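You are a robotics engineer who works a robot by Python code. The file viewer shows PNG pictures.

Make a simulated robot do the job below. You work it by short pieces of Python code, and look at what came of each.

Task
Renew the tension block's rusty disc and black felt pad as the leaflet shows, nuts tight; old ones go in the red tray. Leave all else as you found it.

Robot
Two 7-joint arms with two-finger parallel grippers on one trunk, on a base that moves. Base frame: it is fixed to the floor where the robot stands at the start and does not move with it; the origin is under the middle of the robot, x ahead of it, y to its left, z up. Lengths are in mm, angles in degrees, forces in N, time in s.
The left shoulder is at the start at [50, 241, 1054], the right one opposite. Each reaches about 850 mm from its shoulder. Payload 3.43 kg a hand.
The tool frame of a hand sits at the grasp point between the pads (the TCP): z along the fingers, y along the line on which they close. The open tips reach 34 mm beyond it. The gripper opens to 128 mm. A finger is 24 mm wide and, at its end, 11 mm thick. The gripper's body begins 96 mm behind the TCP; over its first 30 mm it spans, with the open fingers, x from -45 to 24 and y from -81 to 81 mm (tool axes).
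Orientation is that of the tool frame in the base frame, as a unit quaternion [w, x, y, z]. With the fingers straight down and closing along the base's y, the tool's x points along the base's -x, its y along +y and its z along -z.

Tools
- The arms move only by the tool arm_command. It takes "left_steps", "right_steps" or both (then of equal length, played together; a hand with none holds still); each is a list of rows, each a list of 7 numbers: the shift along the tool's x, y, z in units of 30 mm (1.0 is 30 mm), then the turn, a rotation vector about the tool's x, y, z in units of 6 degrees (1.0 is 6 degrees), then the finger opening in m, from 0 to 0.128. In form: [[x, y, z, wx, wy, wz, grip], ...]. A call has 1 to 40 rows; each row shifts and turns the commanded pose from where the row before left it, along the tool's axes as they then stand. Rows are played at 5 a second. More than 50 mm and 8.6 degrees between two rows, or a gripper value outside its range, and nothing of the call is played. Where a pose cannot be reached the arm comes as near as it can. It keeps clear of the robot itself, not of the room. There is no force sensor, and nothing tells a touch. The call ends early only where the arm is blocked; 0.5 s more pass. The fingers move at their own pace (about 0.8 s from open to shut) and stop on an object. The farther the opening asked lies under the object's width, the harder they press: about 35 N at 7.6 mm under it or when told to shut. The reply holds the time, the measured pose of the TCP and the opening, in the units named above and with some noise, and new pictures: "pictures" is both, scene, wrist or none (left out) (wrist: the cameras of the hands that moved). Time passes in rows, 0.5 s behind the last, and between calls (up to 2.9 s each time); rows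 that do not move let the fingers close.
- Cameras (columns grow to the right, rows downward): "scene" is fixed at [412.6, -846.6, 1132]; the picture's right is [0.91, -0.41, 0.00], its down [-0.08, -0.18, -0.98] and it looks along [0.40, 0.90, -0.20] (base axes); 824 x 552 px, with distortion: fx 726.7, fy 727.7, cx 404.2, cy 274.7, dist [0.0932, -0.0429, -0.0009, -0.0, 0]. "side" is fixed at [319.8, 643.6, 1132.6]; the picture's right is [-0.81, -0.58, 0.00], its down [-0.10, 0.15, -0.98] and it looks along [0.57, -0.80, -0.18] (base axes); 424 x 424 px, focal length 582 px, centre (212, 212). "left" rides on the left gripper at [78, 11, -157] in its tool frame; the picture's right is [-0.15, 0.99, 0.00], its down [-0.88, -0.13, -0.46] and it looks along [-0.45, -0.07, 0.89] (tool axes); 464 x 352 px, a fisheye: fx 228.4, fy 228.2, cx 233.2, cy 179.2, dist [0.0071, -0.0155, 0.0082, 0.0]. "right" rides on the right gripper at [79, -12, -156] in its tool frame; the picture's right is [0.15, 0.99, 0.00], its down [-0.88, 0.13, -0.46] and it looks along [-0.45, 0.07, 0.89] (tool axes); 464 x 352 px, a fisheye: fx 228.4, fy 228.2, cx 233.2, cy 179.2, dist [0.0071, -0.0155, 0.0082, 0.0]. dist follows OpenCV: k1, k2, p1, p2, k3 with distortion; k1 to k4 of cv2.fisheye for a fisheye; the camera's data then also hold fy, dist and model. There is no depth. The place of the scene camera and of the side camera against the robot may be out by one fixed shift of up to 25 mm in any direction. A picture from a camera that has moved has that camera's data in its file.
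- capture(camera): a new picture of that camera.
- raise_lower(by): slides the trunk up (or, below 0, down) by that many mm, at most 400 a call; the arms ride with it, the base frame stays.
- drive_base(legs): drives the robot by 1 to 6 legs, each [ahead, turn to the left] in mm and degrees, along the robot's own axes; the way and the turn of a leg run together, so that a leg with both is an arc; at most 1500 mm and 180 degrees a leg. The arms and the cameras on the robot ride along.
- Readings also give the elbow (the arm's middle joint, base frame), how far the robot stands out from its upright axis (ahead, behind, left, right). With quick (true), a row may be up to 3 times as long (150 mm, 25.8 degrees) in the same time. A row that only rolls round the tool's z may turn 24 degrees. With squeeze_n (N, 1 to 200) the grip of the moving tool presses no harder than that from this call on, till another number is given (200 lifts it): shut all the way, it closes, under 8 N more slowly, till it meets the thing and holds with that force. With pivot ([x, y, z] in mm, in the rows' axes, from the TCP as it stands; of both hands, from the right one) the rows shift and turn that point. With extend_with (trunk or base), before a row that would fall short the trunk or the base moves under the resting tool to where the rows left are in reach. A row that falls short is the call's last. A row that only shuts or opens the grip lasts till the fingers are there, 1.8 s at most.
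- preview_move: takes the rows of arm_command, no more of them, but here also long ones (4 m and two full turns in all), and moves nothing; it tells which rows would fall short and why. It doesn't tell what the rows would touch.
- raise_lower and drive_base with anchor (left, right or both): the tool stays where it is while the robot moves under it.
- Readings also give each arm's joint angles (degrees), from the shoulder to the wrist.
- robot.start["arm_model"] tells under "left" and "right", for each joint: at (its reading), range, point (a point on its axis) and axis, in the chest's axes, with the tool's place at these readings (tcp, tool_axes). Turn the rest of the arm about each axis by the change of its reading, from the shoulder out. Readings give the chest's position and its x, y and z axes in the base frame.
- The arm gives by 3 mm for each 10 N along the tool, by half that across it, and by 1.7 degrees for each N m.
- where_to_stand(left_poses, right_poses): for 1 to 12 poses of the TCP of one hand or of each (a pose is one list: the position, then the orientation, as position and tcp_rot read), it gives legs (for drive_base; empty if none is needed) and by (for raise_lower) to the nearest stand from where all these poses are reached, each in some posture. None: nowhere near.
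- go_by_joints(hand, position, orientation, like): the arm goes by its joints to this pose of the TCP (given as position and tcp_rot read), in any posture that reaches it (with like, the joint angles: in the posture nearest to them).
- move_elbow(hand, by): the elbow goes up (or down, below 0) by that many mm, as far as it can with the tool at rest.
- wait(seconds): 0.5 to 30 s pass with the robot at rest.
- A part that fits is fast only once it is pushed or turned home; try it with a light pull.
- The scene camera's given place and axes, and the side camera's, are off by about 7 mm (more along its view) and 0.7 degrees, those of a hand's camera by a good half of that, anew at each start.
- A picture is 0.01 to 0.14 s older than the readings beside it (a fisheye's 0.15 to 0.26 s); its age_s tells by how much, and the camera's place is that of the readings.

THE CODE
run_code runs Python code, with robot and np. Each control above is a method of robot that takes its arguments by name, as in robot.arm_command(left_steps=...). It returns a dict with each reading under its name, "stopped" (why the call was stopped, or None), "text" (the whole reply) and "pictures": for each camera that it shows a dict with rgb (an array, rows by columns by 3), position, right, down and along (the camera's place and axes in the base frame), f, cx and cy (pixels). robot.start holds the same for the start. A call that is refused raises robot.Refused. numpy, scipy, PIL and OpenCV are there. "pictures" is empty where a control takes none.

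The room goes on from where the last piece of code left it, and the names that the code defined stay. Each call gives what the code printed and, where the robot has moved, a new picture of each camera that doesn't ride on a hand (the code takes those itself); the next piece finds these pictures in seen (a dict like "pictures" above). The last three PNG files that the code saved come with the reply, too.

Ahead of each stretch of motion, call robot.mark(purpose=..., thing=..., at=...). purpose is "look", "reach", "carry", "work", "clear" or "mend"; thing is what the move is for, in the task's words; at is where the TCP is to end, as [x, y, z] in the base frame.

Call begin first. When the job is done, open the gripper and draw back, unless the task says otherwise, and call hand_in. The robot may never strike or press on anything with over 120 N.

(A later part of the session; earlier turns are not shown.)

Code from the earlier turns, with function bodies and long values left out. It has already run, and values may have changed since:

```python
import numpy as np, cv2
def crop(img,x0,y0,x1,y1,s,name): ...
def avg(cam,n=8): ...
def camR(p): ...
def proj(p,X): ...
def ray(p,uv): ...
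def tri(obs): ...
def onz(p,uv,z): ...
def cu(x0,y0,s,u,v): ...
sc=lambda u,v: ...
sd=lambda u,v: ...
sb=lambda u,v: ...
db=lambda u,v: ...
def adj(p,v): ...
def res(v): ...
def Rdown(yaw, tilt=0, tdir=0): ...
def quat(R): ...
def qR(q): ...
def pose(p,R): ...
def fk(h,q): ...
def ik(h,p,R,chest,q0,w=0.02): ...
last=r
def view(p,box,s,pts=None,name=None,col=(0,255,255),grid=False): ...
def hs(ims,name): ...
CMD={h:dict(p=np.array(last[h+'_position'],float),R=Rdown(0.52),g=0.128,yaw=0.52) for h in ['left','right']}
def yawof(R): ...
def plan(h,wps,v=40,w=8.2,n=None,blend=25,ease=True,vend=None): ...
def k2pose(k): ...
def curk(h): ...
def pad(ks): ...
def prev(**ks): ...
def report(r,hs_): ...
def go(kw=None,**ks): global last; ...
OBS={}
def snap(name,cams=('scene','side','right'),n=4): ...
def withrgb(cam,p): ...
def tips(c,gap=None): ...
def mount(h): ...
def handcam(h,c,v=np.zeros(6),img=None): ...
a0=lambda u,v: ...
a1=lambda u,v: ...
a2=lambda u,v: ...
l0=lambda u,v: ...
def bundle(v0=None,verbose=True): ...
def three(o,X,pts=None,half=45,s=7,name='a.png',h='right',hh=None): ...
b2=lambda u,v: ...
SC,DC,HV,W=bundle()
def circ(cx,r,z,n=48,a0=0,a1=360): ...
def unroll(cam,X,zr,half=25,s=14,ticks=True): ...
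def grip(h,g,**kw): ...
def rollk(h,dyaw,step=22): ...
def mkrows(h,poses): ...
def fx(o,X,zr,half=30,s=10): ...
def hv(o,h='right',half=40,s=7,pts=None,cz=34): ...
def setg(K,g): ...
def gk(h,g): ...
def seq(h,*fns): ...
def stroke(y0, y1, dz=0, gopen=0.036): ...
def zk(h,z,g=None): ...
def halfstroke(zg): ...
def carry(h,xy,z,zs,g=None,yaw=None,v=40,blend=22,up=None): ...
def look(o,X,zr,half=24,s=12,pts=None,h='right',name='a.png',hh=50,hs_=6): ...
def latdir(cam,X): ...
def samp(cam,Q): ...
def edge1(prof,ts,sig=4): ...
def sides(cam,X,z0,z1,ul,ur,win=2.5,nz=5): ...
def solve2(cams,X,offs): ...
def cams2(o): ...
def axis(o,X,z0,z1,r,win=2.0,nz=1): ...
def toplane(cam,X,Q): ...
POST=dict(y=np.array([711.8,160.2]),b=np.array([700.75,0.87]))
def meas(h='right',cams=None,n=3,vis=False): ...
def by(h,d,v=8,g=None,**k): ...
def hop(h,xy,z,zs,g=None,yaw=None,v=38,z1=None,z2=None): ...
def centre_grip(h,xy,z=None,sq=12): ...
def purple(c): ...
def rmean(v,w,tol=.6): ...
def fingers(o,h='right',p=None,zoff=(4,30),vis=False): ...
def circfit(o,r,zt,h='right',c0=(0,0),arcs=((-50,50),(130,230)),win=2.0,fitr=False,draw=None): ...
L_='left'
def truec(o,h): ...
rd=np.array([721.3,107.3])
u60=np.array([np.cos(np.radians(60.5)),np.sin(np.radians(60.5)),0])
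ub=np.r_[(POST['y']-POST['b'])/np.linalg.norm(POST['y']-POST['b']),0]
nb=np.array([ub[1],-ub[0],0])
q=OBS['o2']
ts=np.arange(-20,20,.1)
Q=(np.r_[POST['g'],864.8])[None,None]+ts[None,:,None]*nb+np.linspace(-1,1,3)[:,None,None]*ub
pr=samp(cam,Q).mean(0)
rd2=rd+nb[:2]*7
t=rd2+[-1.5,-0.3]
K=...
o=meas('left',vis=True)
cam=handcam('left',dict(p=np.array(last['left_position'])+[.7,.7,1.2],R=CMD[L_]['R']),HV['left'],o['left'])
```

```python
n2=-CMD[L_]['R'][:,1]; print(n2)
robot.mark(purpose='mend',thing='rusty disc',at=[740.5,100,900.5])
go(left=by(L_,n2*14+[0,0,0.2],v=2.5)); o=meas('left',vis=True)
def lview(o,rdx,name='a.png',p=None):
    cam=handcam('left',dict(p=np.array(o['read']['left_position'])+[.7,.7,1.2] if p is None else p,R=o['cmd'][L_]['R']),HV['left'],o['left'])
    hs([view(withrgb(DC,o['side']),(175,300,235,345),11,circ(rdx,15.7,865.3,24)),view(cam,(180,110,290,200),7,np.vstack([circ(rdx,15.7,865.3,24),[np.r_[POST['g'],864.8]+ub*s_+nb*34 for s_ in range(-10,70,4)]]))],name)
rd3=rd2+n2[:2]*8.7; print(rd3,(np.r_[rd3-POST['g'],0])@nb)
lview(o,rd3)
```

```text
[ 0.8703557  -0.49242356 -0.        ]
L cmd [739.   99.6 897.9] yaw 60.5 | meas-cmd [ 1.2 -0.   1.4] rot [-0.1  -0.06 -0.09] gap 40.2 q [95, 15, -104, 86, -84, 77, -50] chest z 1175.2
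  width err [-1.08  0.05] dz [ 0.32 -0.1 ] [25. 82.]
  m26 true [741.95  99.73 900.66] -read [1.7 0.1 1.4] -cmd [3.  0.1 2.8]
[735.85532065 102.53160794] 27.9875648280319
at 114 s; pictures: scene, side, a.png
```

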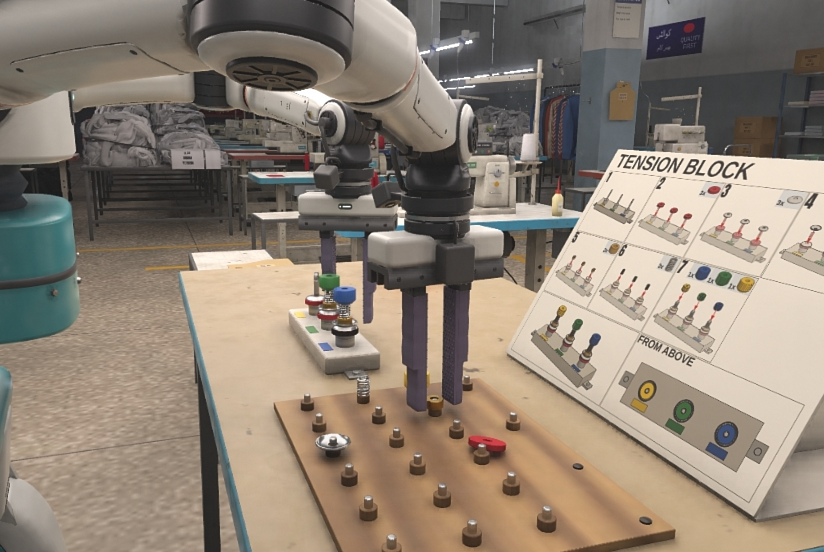

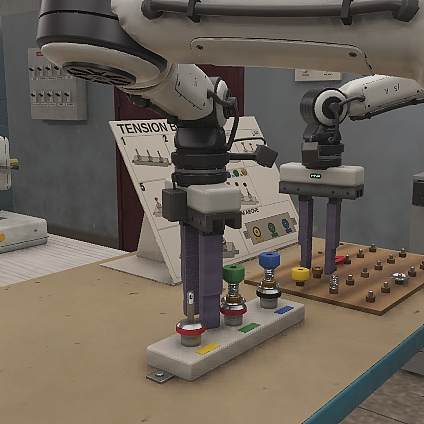

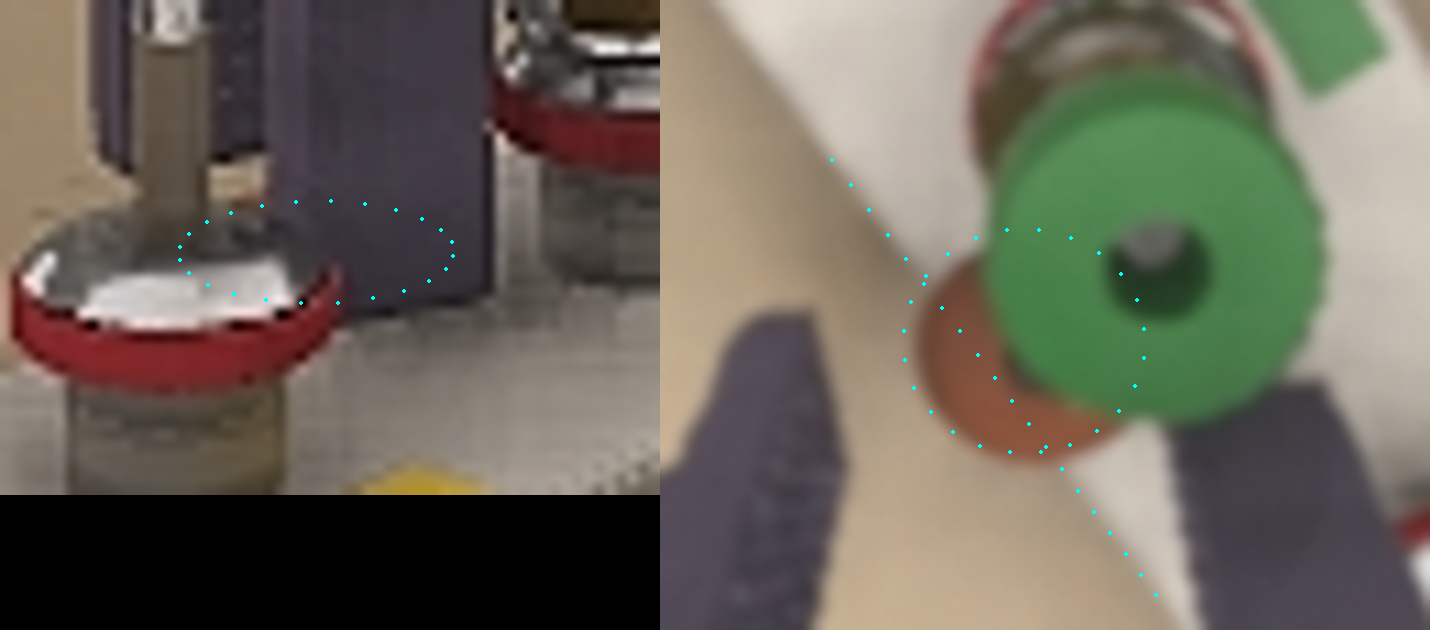

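```python
rd4=rd3+n2[:2]*(2.0-0.9)+u60[:2]*2.0; s4=(np.r_[rd4-POST['g'],0])@ub; print(rd4,(np.r_[rd4-POST['g'],0])@nb,s4)
tg=np.r_[POST['g'],0]+ub*s4+nb*(34.6+12+1.2)
print(tg)
robot.mark(purpose='mend',thing='rusty disc',at=[tg[0],tg[1],906])
K=seq(L_,lambda:by(L_,n2*2.0,v=1.2),lambda:plan(L_,[dict(p=CMD[L_]['p']-n2*1.5+[0,0,10],blend=3),dict(p=[tg[0]-2.2,tg[1],906],yaw=-4,g=0.040)],v=8))
print(K[:,:4].round(1).tolist())
```

```text
[737.79755903 103.73065341] 29.842191049256446 25.32101298619866
[755.71233618 102.48821139   0.        ]
[[739.8, 99.1, 897.9, 60.5], [740.7, 98.6, 897.9, 60.5], [740.4, 98.8, 900.6, 60.5], [739.8, 99.3, 906.3, 59.5], [741.4, 99.8, 907.5, 51.5], [743.1, 100.2, 907.4, 43.4], [744.9, 100.6, 907.2, 35.4], [746.7, 101.0, 906.9, 27.3], [748.4, 101.4, 906.7, 19.3], [750.2, 101.8, 906.4, 11.3], [751.9, 102.1, 906.2, 3.2], [753.1, 102.4, 906.1, -2.0], [753.5, 102.5, 906.0, -4.0]]
at 114 s; pictures: none, as the robot has not moved
```

```python
go(left=K); o=meas('left',vis=True)
def lview(o,rdx,name='a.png',p=None):
    p=np.array(o['read']['left_position'])+[.7,.7,1.2] if p is None else p
    cam=handcam('left',dict(p=p,R=o['cmd'][L_]['R']),HV['left'],o['left'])
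    hs([view(withrgb(SC,o['scene']),(340,285,400,345),9),view(withrgb(DC,o['side']),(165,290,225,350),9,circ(rdx,15.2,865.3,24)),view(cam,(185,105,275,195),7,np.vstack([circ(rdx,15.2,865.3,24),[np.r_[POST['g'],864.8]+ub*s_+nb*34.6 for s_ in range(-20,70,4)]]))],name)
lview(o,rd4)
```

```text
L cmd [753.5 102.5 906. ] yaw -4.0 | meas-cmd [ 0.5 -0.6  0.1] rot [-0.11  0.    0.1 ] gap 40.2 q [94, 15, -102, 83, -85, 80, -117] chest z 1177.6
  width err [-2.43  0.99] dz [ 0.15 -0.16] [107.  99.]
  m27 true [755.49 101.75 907.95] -read [ 1.5 -0.1  1.8] -cmd [ 2.  -0.7  1.9]
at 117 s; pictures: scene, side, a.png
```

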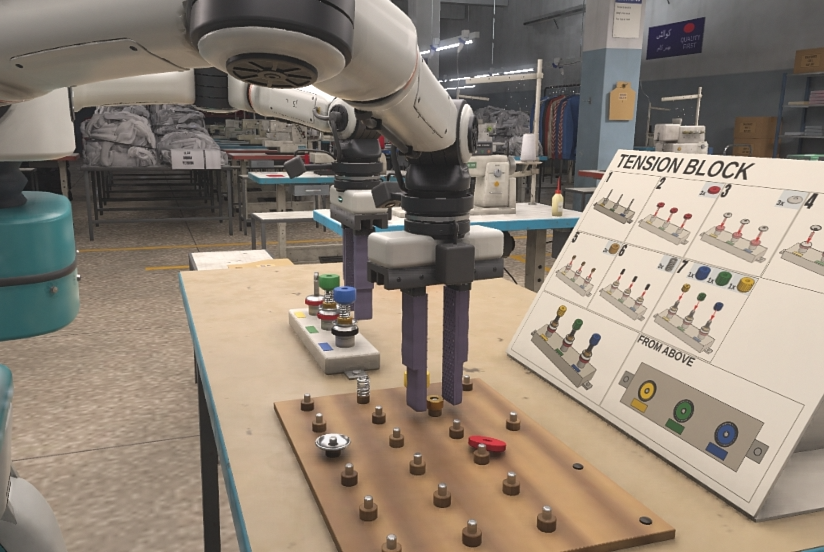

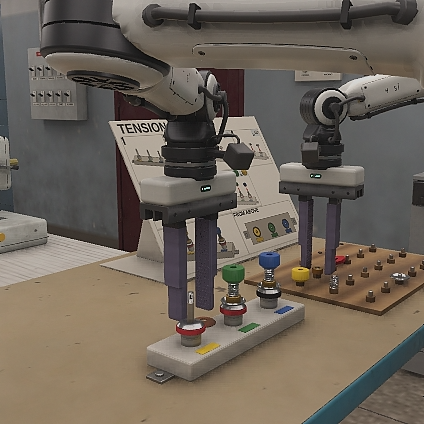

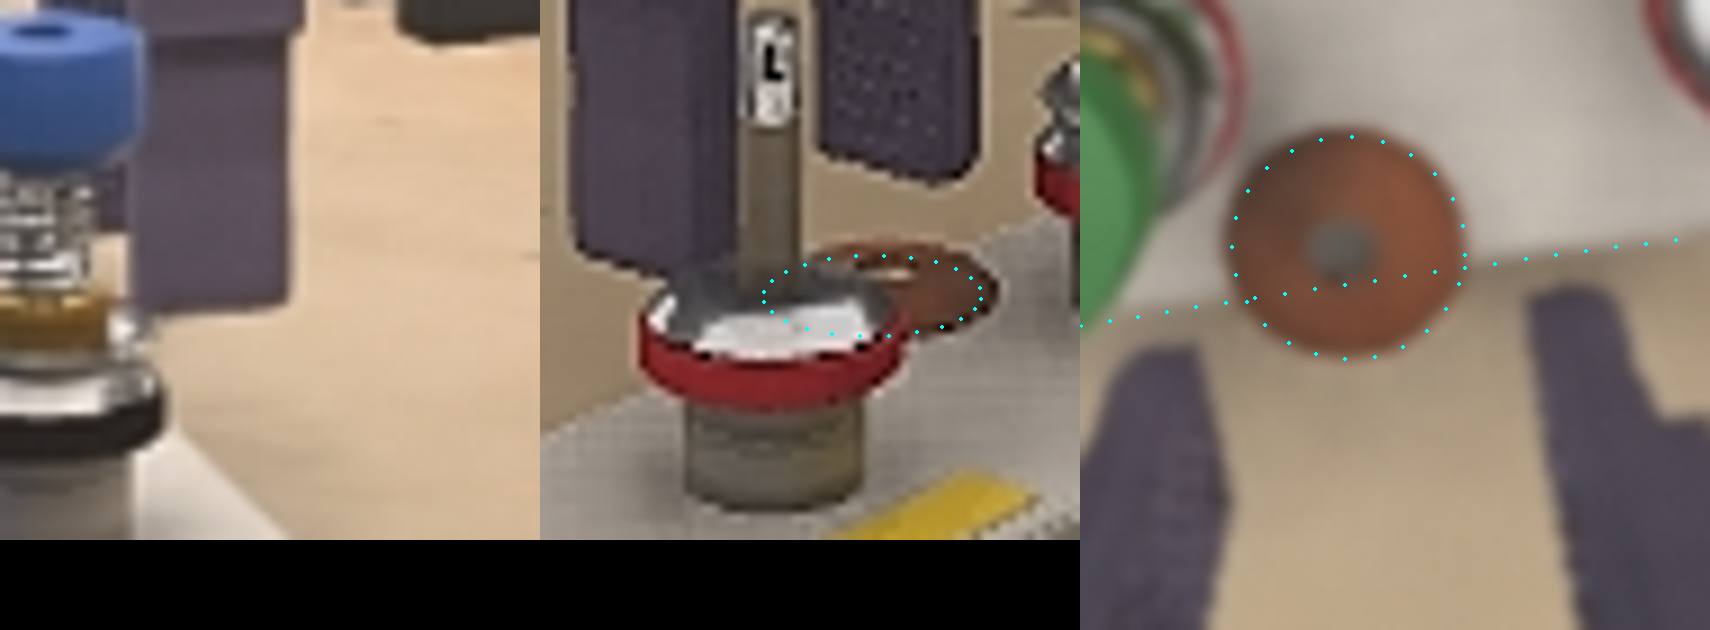

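```python
robot.mark(purpose='mend',thing='rusty disc',at=[755,101.5,894])
go(left=by(L_,-nb*0.6+[0,-0.3,-14],v=5)); oa=meas('left')
go(dict(squeeze_n=7),left=np.vstack([gk(L_,0.0)]*2)); ob=meas('left')
if last['left_finger_gap']>24:
    go(left=by(L_,nb*3.0,v=1.5)); oc=meas('left')
else: oc=ob
hs([hv(q,'left',42,7) for q in (oa,ob,oc)],'a.png')
```

```text
L cmd [752.9 102.2 892. ] yaw -4.0 | meas-cmd [ 1.  -0.3  1.2] rot [-0.12 -0.11  0.1 ] gap 40.2 q [92, 15, -102, 82, -86, 79, -117] chest z 1177.6
  m28 true [755.95 101.99 894.38] -read [2.1 0.1 1.2] -cmd [ 3.  -0.2  2.4]
L cmd [752.9 102.2 892. ] yaw -4.0 | meas-cmd [ 1.  -0.3  1.1] rot [-0.12 -0.11  0.1 ] gap 0.1 q [92, 15, -102, 82, -86, 78, -117] chest z 1177.6
  m29 true [753.77 104.6  894.05] -read [-0.1  2.7  1. ] -cmd [0.9 2.4 2.1]
at 121 s; pictures: scene, side, a.png
```

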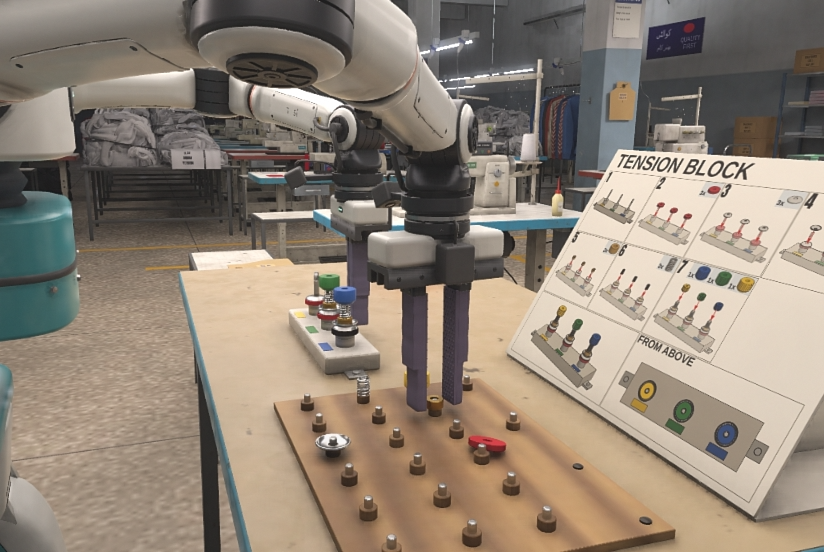

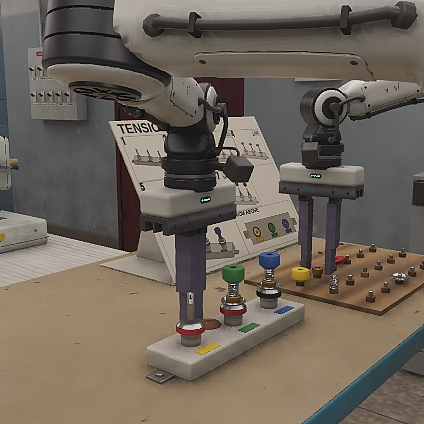

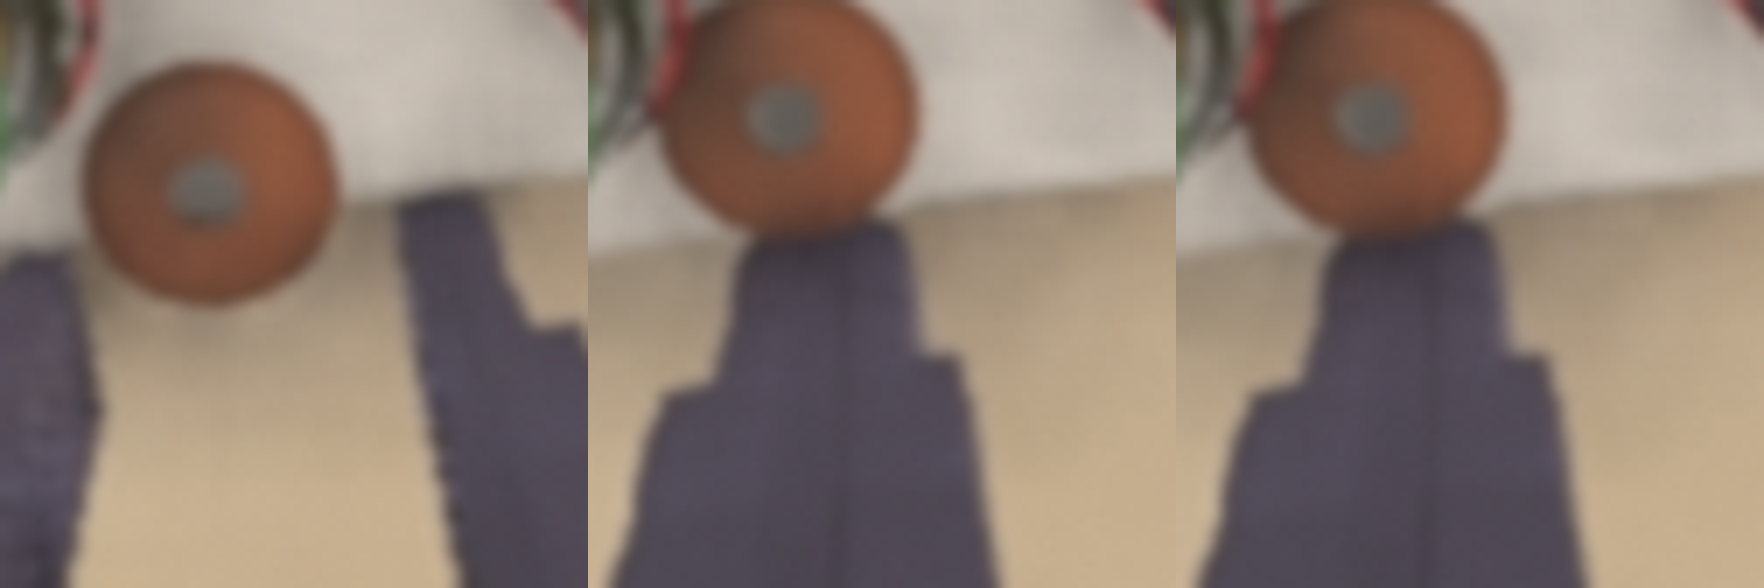

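```python
G0=np.r_[POST['g'],0]
def bp(n,s,z): return G0+nb*n+ub*s+[0,0,z]
OL=np.array([-1.8,0,0])
robot.mark(purpose='mend',thing='rusty disc',at=bp(36,31.5,900.5).round(1).tolist())
K=plan(L_,[dict(p=bp(48,29,907)+OL,yaw=10,blend=4),dict(p=bp(44,31.5,908)+OL,yaw=86,g=0.020,blend=5),dict(p=bp(20,31.5,907)+OL,g=0.042,blend=2)],v=12)
K=seq(L_,lambda:K,lambda:gk(L_,0.042),lambda:zk(L_,897.9))
print(K[:,[0,1,2,3,6]].round(3).tolist())
go(dict(squeeze_n=200),left=K); o=meas('left')
def ldisc(o,n0,s0,r=15.8,z=865.4):
    """disc centre and block edge in the left camera, in block coordinates"""
    p=np.array(o['read']['left_position'])+[1.2,.3,1.4]; R=o['cmd'][L_]['R']; c0=R.T@(bp(n0,s0,z)-p)
    c,rr,e=circfit(o,r,c0[2],'left',c0[:2],arcs=((-45,45),(135,225)) ,win=3.5,fitr=True); X=p+R@np.r_[c,c0[2]]-G0
    cam=handcam('left',dict(p=p,R=R),HV['left'],o['left']); ed=[]
    for s_ in (X@ub-22,X@ub+22):
        ts=np.arange(30,39,.1); Q=bp(0,s_,864.3)[None,None]+ts[None,:,None]*nb+np.linspace(-2,2,5)[:,None,None]*ub; ed.append(round(edge1(samp(cam,Q).mean(0),ts)[0],2))
    print('disc n,s',round(X@nb,2),round(X@ub,2),'r',rr,e,'edge',ed,'hand n,s',round((p-G0)@nb,2),round((p-G0)@ub,2))
    return view(cam,(185,110,280,200),6,np.vstack([circ(X+G0,rr,z,24),[bp(34.6,s_,864.3) for s_ in range(-20,70,4)]]))
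im1=ldisc(o,19.3,25); im1.save('a.png')
```

```text
[[753.202, 103.007, 894.979, -1.219, 0.0], [753.821, 104.674, 901.364, 4.74, 0.0], [753.987, 105.856, 905.353, 12.685, 0.001], [753.717, 106.35, 906.348, 20.63, 0.003], [753.384, 106.744, 906.904, 28.576, 0.005], [753.019, 107.088, 907.247, 36.521, 0.007], [752.633, 107.398, 907.438, 44.466, 0.009], [752.211, 107.693, 907.557, 52.412, 0.011], [751.673, 107.992, 907.656, 60.357, 0.013], [750.928, 108.305, 907.746, 68.302, 0.016], [749.821, 108.644, 907.821, 76.247, 0.019], [747.553, 109.063, 907.847, 84.193, 0.022], [737.037, 109.852, 907.436, 86.0, 0.032], [729.504, 110.375, 907.121, 86.0, 0.039], [726.606, 110.576, 907.0, 86.0, 0.042], [726.606, 110.576, 907.0, 86.0, 0.042], [726.606, 110.576, 897.9, 86.0, 0.042]]
L cmd [726.6 110.6 897.9] yaw 86.0 | meas-cmd [1.3 1.9 0.3] rot [-0.25 -0.07  0.19] gap 42.1 q [96, 18, -105, 91, -84, 77, -23] chest z 1174.4
  m30 true [728.35 112.37 899.61] -read [ 0.5 -0.1  1.4] -cmd [1.7 1.8 1.7]
disc n,s 19.42 26.4 r 15.94 0.11 edge [34.68, 33.67] hand n,s 20.54 33.77
at 125 s; pictures: scene, side, a.png
```

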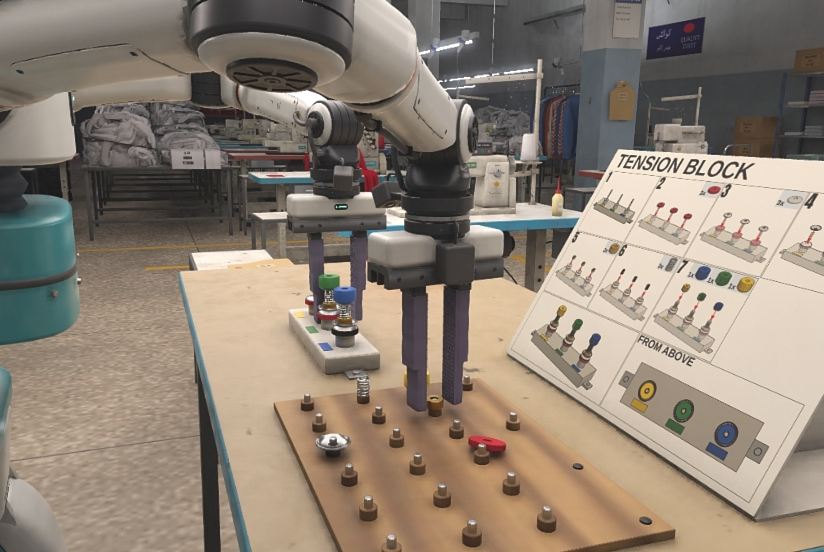

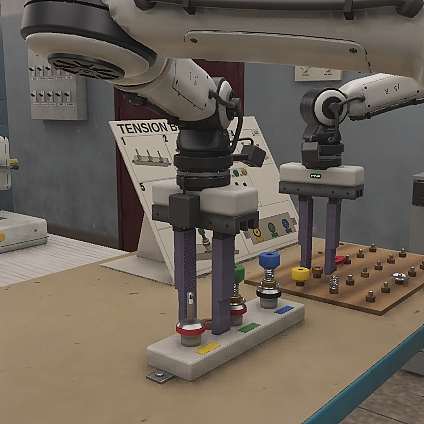

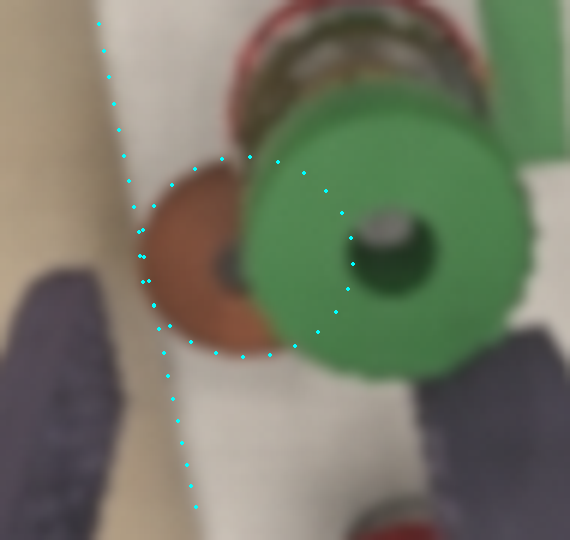

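```python
go(left=seq(L_,lambda:by(L_,nb*4-ub*2+[0,0,0.6],v=4),lambda:by(L_,nb*11.7,v=2.5))); o=meas('left')
ldisc(o,30,26).save('a.png')
```

```text
L cmd [742.1 107.5 898.5] yaw 86.0 | meas-cmd [0.7 0.9 1.5] rot [-0.25 -0.07  0.19] gap 42.1 q [97, 16, -106, 87, -83, 76, -25] chest z 1174.5
  m31 true [742.3  108.98 902.31] -read [-0.5  0.6  2.3] -cmd [0.2 1.5 3.8]
disc n,s 27.53 26.7 r 15.95 0.06 edge [34.31, 34.1] hand n,s 35.69 30.71
at 127 s; pictures: scene, side, a.png
```

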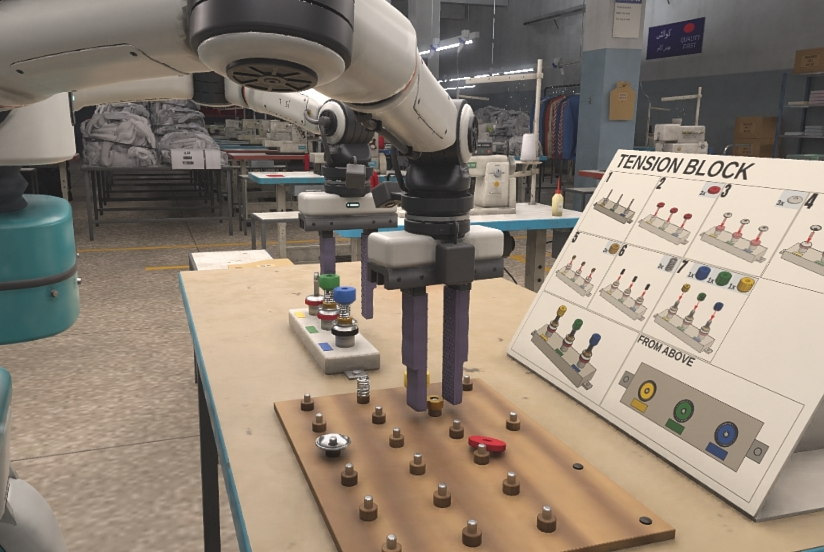

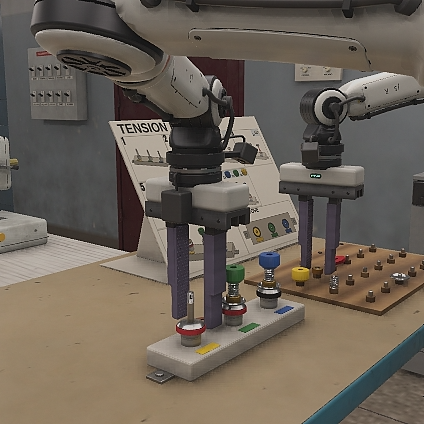

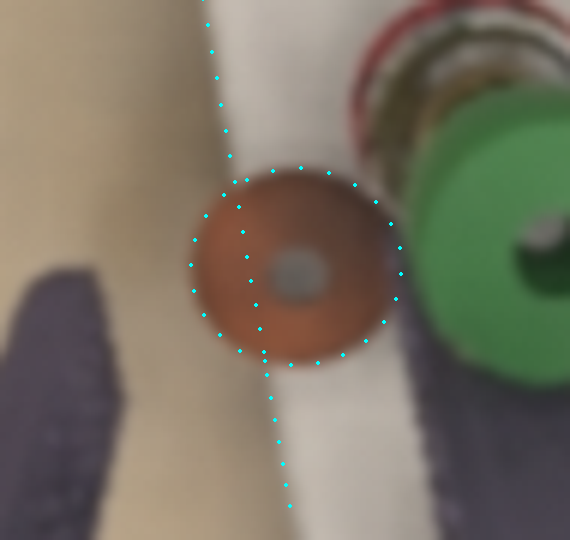

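```python
go(left=by(L_,nb*3.6,v=1.0)); o=meas('left')
ldisc(o,31,26.7).save('a.png')
```

```text
L cmd [745.7 107.2 898.5] yaw 86.0 | meas-cmd [ 1.4 -0.8  1.5] rot [-0.25 -0.07  0.19] gap 42.1 q [96, 16, -106, 86, -83, 76, -26] chest z 1174.5
  m32 true [746.6  108.29 901.4 ] -read [-0.5  1.9  1.4] -cmd [0.9 1.  2.9]
disc n,s 32.53 25.76 r 15.98 0.07 edge [35.56, 34.78] hand n,s 40.11 29.01
at 128 s; pictures: scene, side, a.png
```

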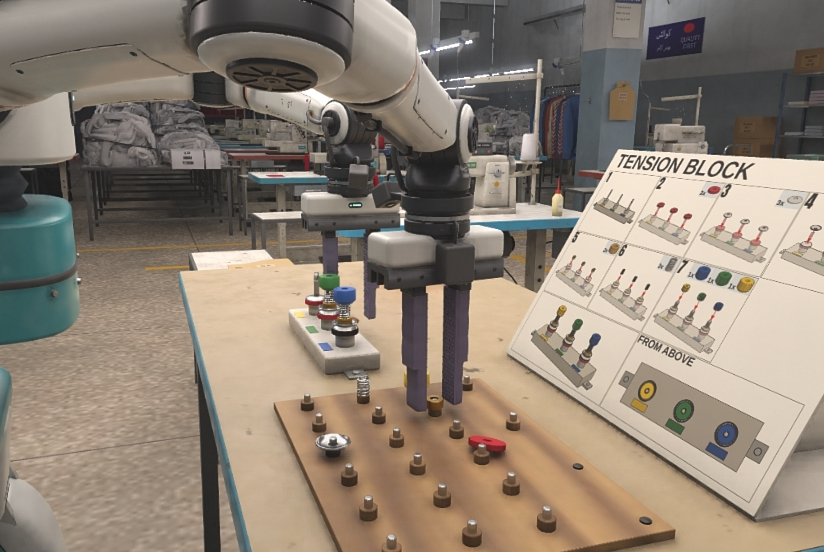

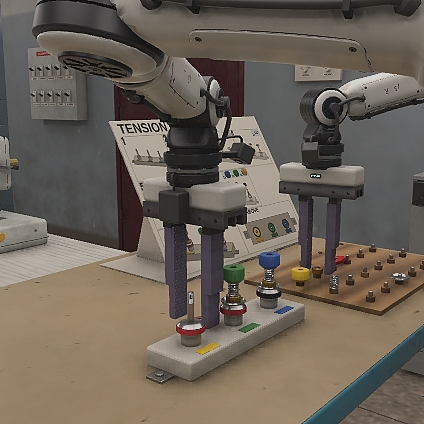

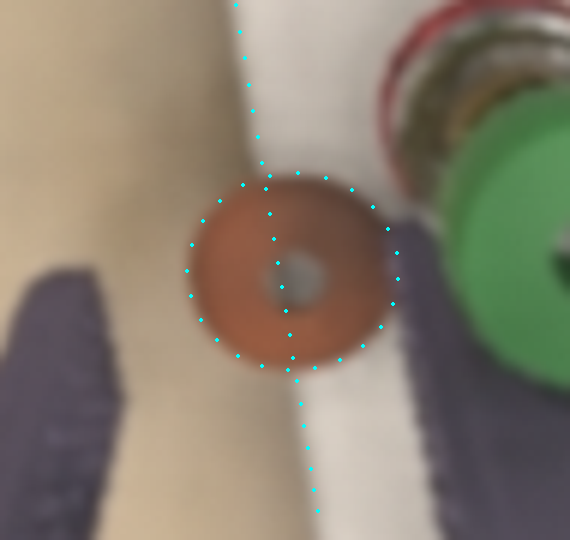

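```python
tgt=np.array([752.5,104.6])
robot.mark(purpose='mend',thing='rusty disc',at=[753.5,104.5,894])
K=seq(L_,lambda:by(L_,[-0.5,0,9],v=4),lambda:plan(L_,[dict(p=[*(tgt+[1,0]),907.5],yaw=45,blend=3),dict(p=[*tgt,907],yaw=-4,g=0.040)],v=8))
go(left=K); oa=meas('left'); im1=ldisc(oa,32,26.5)
im1.save('a.png')
```

```text
L cmd [752.5 104.6 907. ] yaw -4.0 | meas-cmd [ 1.5 -0.3  0.6] rot [-0.12 -0.11 -0.13] gap 39.9 q [94, 16, -102, 83, -85, 80, -118] chest z 1177.4
  m33 true [753.87 107.16 908.82] -read [-0.1  2.9  1.2] -cmd [1.4 2.6 1.8]
disc n,s 33.98 24.14 r 15.95 0.05 edge [35.29, 35.24] hand n,s 47.14 27.39
at 132 s; pictures: scene, side, a.png
```

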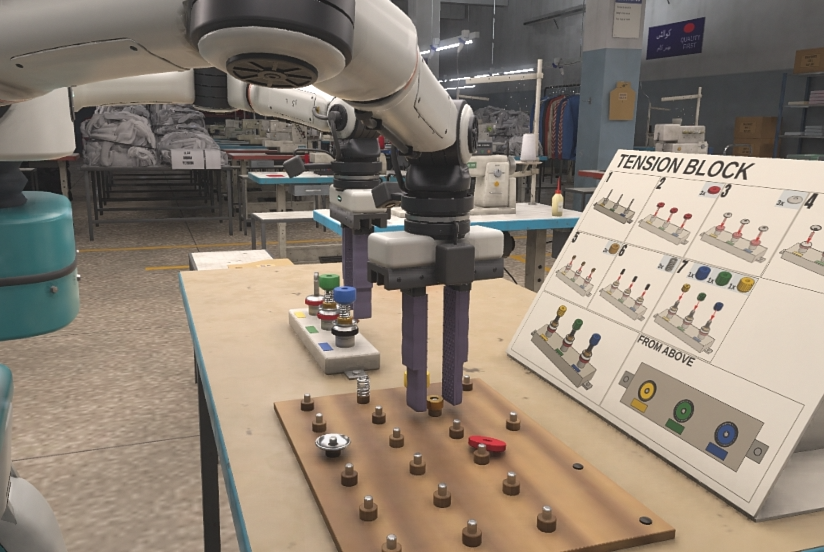

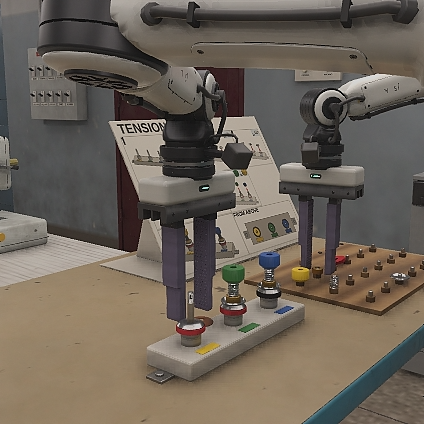

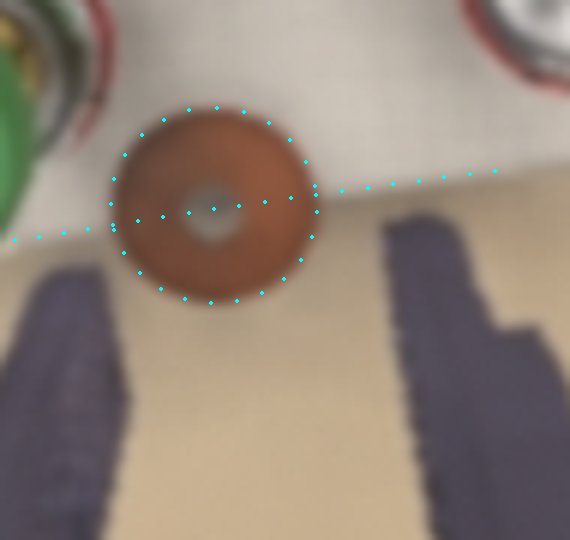

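```python
go(left=seq(L_,lambda:by(L_,-ub*3.2-nb*0.8+[0,0,-3],v=4),lambda:by(L_,[0,0,-11],v=4),lambda:by(L_,-nb*1.8,v=1.0))); oa=meas('left')
hs([hv(oa,'left',42,7),view(withrgb(DC,oa['side']),(165,290,225,350),9)],'a.png')
```

```text
L cmd [749.7 101.6 893. ] yaw -4.0 | meas-cmd [ 2.5 -0.5  5.1] rot [-0.12 -0.23 -0.01] gap 39.9 q [93, 15, -102, 83, -86, 79, -117] chest z 1177.5
  m34 true [752.31 103.35 899.64] -read [0.1 2.3 1.5] -cmd [2.6 1.8 6.6]
at 134 s; pictures: scene, side, a.png
```

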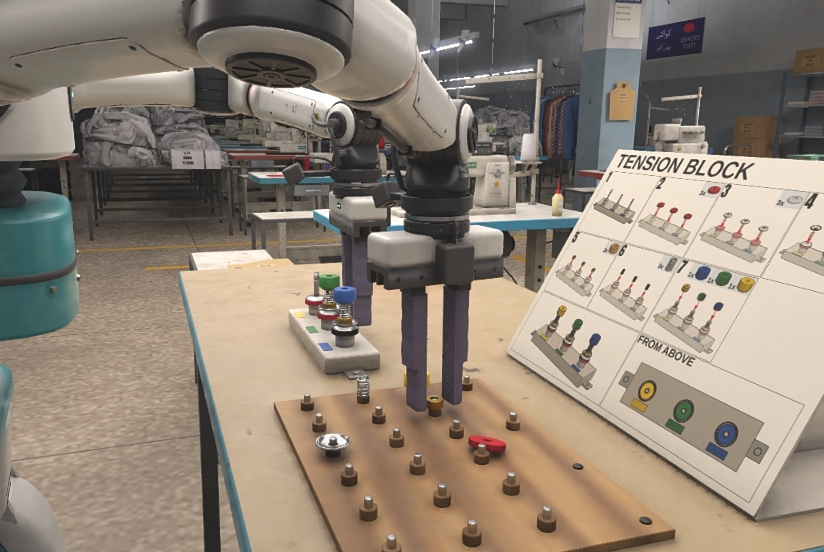

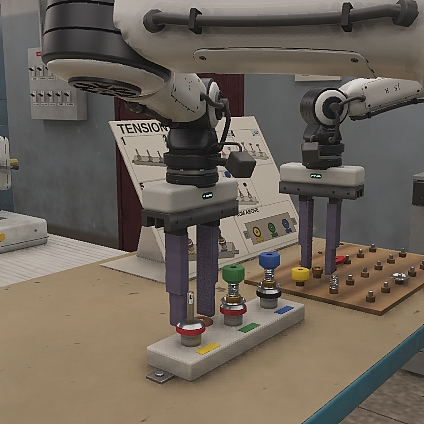

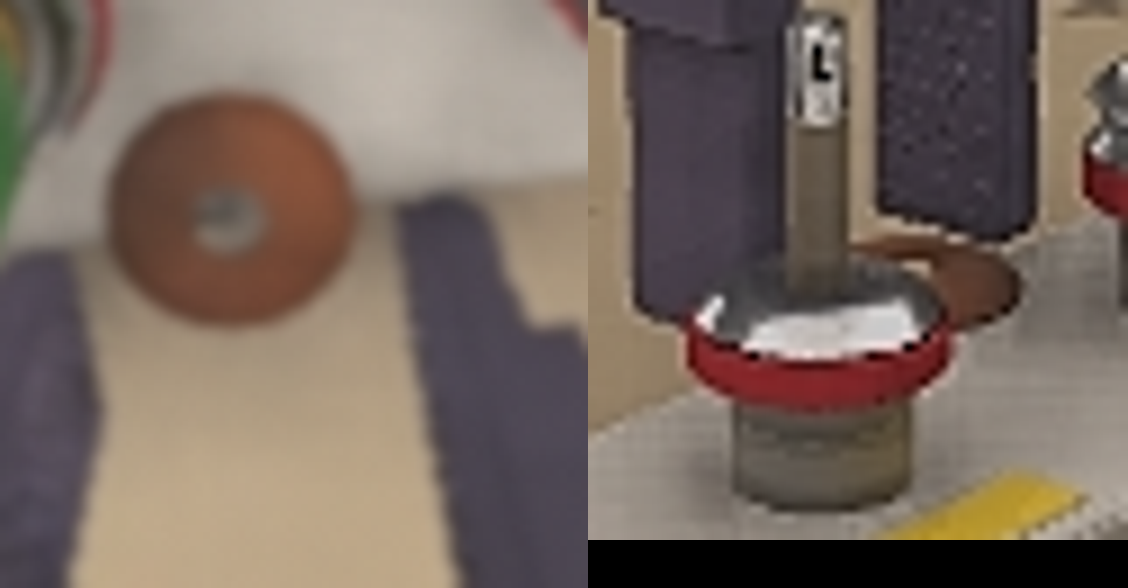

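```python
go(left=seq(L_,lambda:by(L_,[2.0,0,6],v=4),lambda:by(L_,[1.0,-0.7,0],v=4),lambda:by(L_,[0,0,-7],v=2.5))); oa=meas('left')
hs([hv(oa,'left',42,7),hv(OBS['m28'],'left',42,7),view(withrgb(DC,oa['side']),(165,290,225,350),9)],'a.png')
```

```text
L cmd [752.7 100.9 892. ] yaw -4.0 | meas-cmd [ 2.  -0.9  6.2] rot [ 0.    0.   -0.13] gap 40.0 q [93, 14, -102, 82, -86, 79, -117] chest z 1178.5
  m35 true [754.81 100.09 899.31] -read [0.1 0.1 1.1] -cmd [ 2.1 -0.8  7.3]
at 136 s; pictures: scene, side, a.png
```

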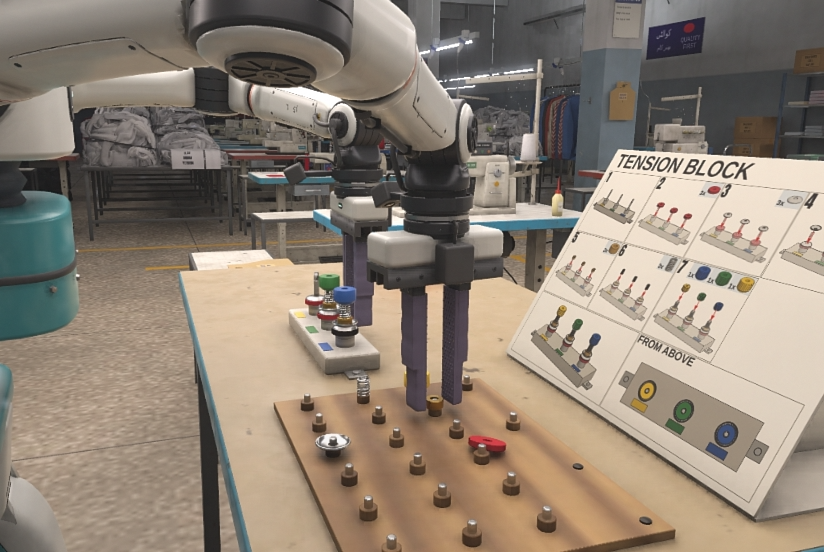

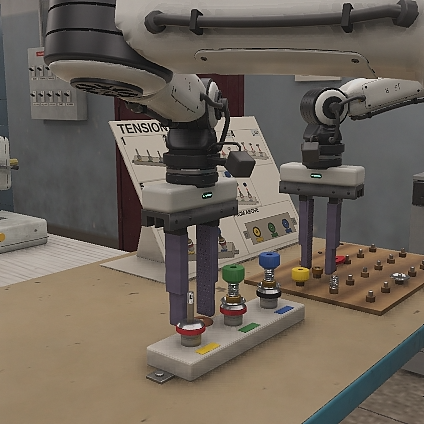

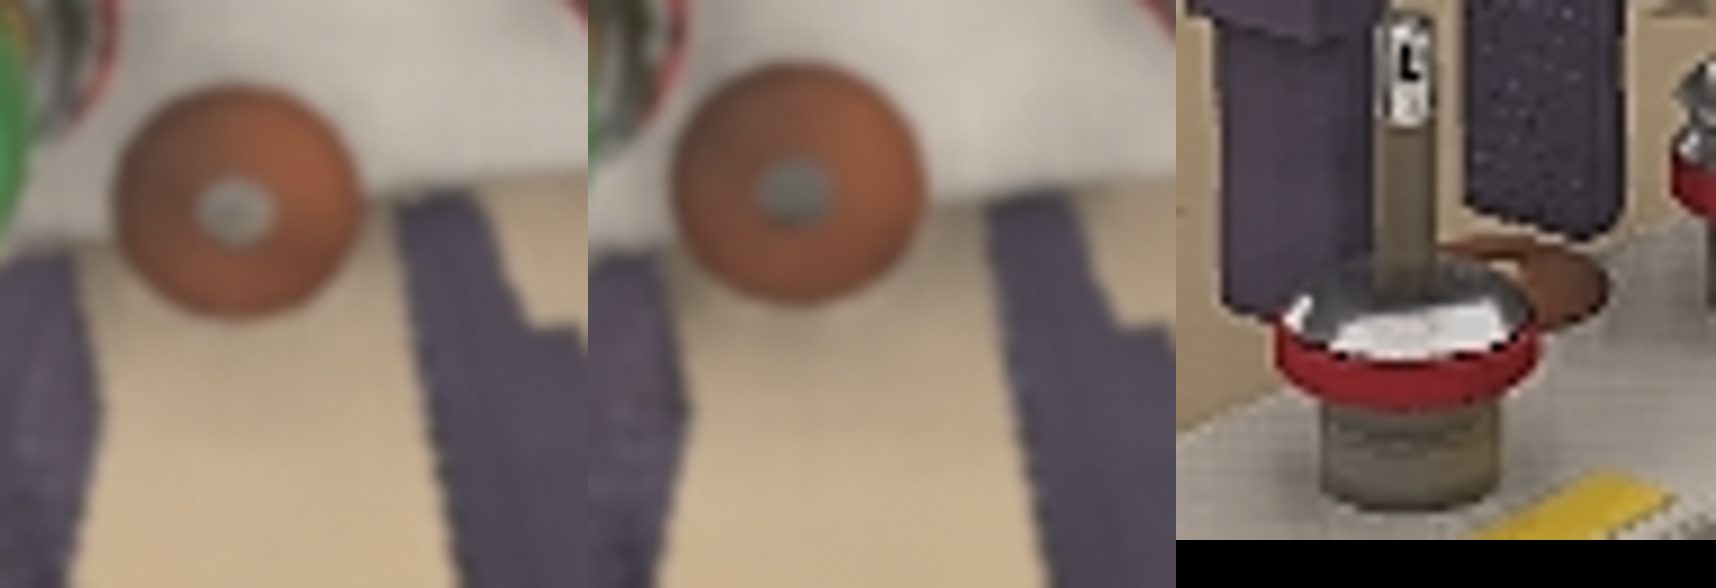

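```python
go(left=seq(L_,lambda:by(L_,[0.5,0,6],v=4),lambda:by(L_,[1.3,0,0],v=4),lambda:by(L_,[0,0,-6],v=2.5))); oa=meas('left')
hs([hv(oa,'left',42,7),hv(OBS['m28'],'left',42,7),view(withrgb(DC,oa['side']),(165,290,225,350),9)],'a.png')
```

```text
L cmd [754.5 100.9 892. ] yaw -4.0 | meas-cmd [ 1.5 -1.2  1.4] rot [-0.12 -0.11 -0.01] gap 40.1 q [92, 14, -102, 82, -86, 79, -118] chest z 1175.9
  m36 true [756.71 101.63 894.3 ] -read [0.7 1.9 0.9] -cmd [2.2 0.7 2.3]
at 137 s; pictures: scene, side, a.png
```

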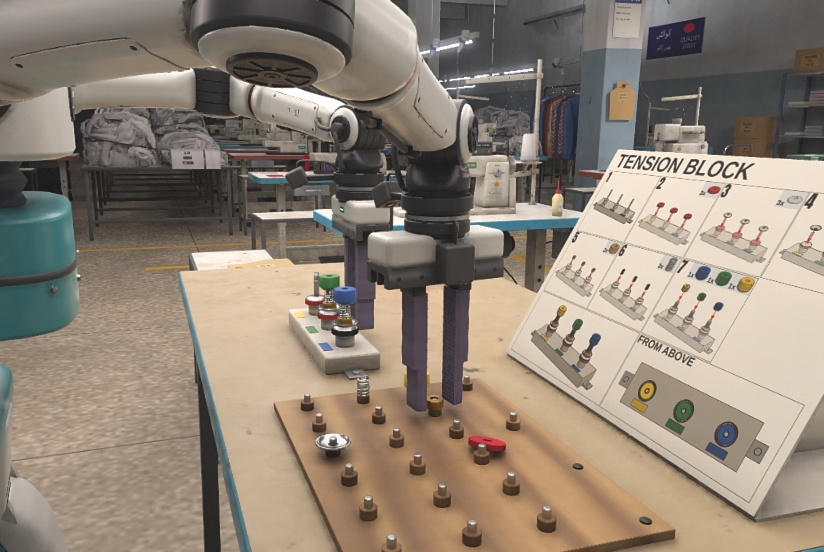

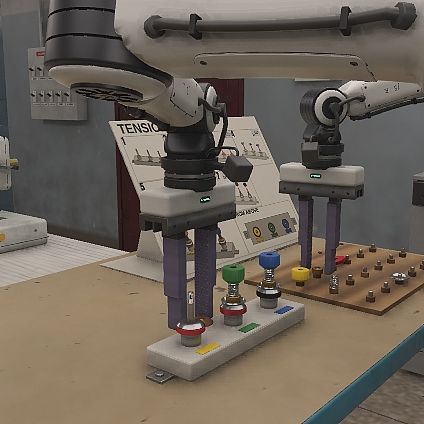

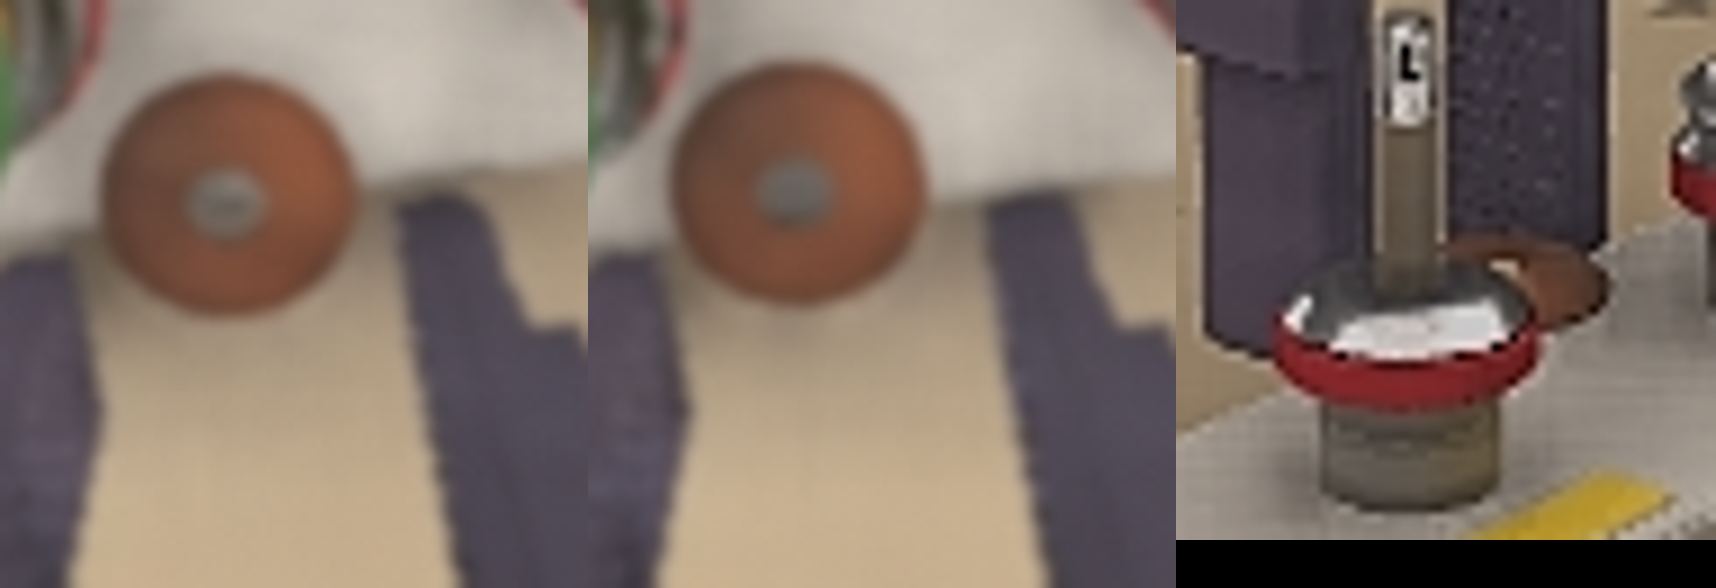

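```python
go(left=by(L_,-nb*2.7-ub*0.3,v=1.0)); oa=meas('left')
go(dict(squeeze_n=6),left=np.vstack([gk(L_,0.026)]*3)); ob=meas('left')
hs([hv(oa,'left',42,7),hv(ob,'left',42,7),view(withrgb(DC,ob['side']),(165,290,225,350),9)],'a.png')
```

```text
L cmd [751.8 100.8 892. ] yaw -4.0 | meas-cmd [1.9 1.8 0.2] rot [-0.12 -0.23 -0.13] gap 39.9 q [92, 15, -102, 83, -86, 78, -117] chest z 1178.3
  m37 true [755.24 101.49 894.11] -read [ 1.5 -1.1  1.9] -cmd [3.5 0.7 2.1]
L cmd [751.8 100.8 892. ] yaw -4.0 | meas-cmd [3.4 1.8 0.9] rot [ 0.1  -0.46 -0.01] gap 25.9 q [92, 15, -102, 83, -87, 79, -117] chest z 1178.3
  m38 true [754.94 102.91 894.33] -read [-0.3  0.3  1.4] -cmd [3.2 2.1 2.3]
at 141 s; pictures: scene, side, a.png
```

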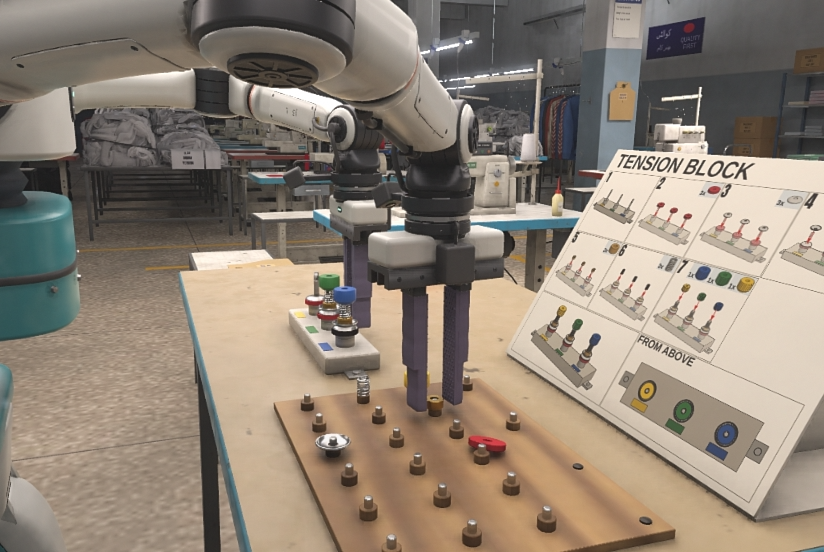

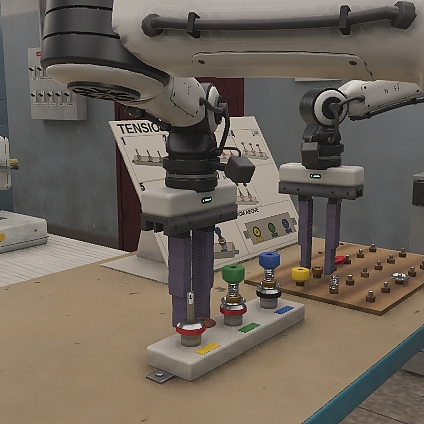

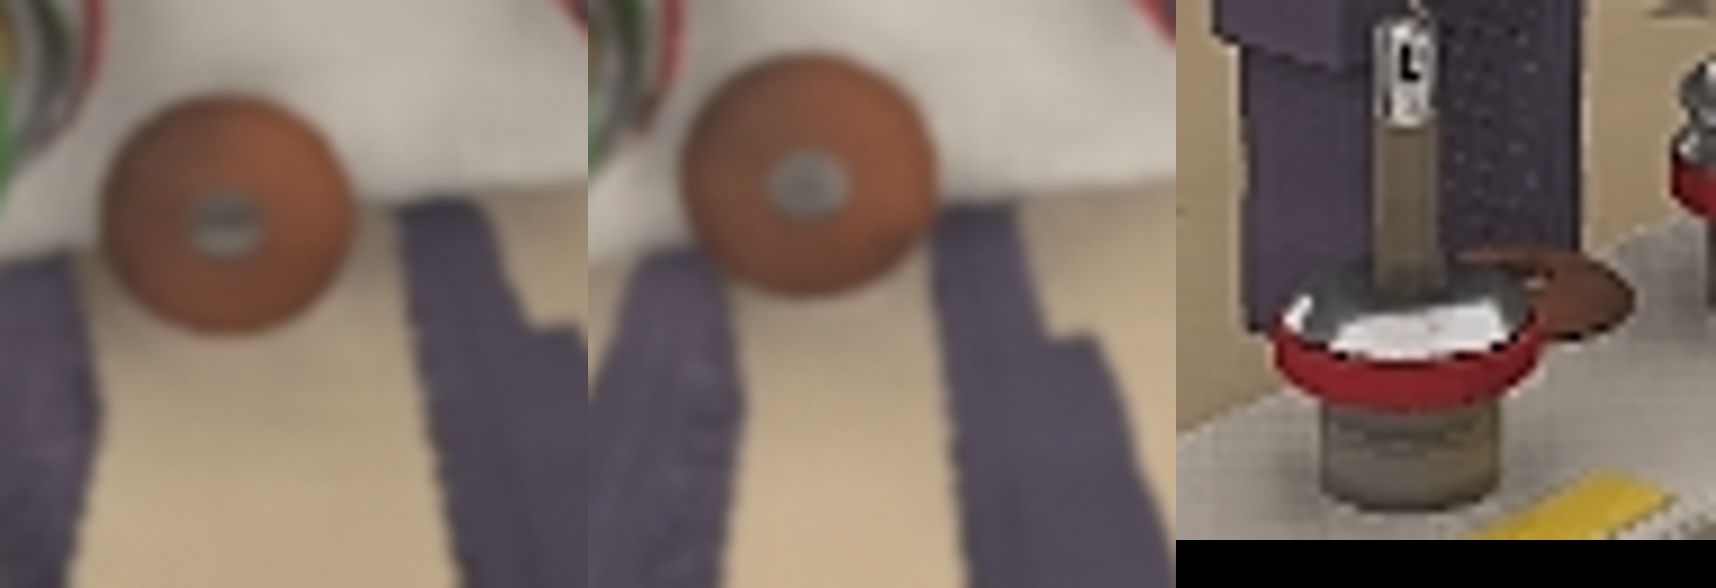

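```python
for nm,uv in dict(far=sd(84,792),near=sd(400,910)).items():
    X=onz(DC,uv,863.5)-G0; print(nm,round(X@nb,1),round(X@ub,1))
robot.mark(purpose='mend',thing='rusty disc',at=bp(34,80,901).round(1).tolist())
K=seq(L_,lambda:by(L_,nb*1.5,g=0.042),lambda:by(L_,[0,0,6.6],v=7),lambda:plan(L_,[dict(p=CMD[L_]['p']-nb*13,blend=2),dict(p=CMD[L_]['p']-nb*13+ub*50)],v=6))
go(dict(squeeze_n=200),left=K); o=meas('left')
ldisc(o,28,67).save('a.png')
```

```text
far 31.2 120.0
near -37.1 120.3
L cmd [743.8 151.5 898.6] yaw -4.0 | meas-cmd [ 1.7 -2.1  1.8] rot [-0.58 -0.21  0.1 ] gap 42.2 q [94, 24, -102, 91, -87, 79, -118] chest z 1177.6
  m39 true [747.06 147.32 902.82] -read [ 1.6 -2.1  2.4] -cmd [ 3.3 -4.1  4.2]
disc n,s 28.93 63.23 r 14.59 0.57 edge [31.55, 36.65] hand n,s 35.54 71.8
at 144 s; pictures: scene, side, a.png
```

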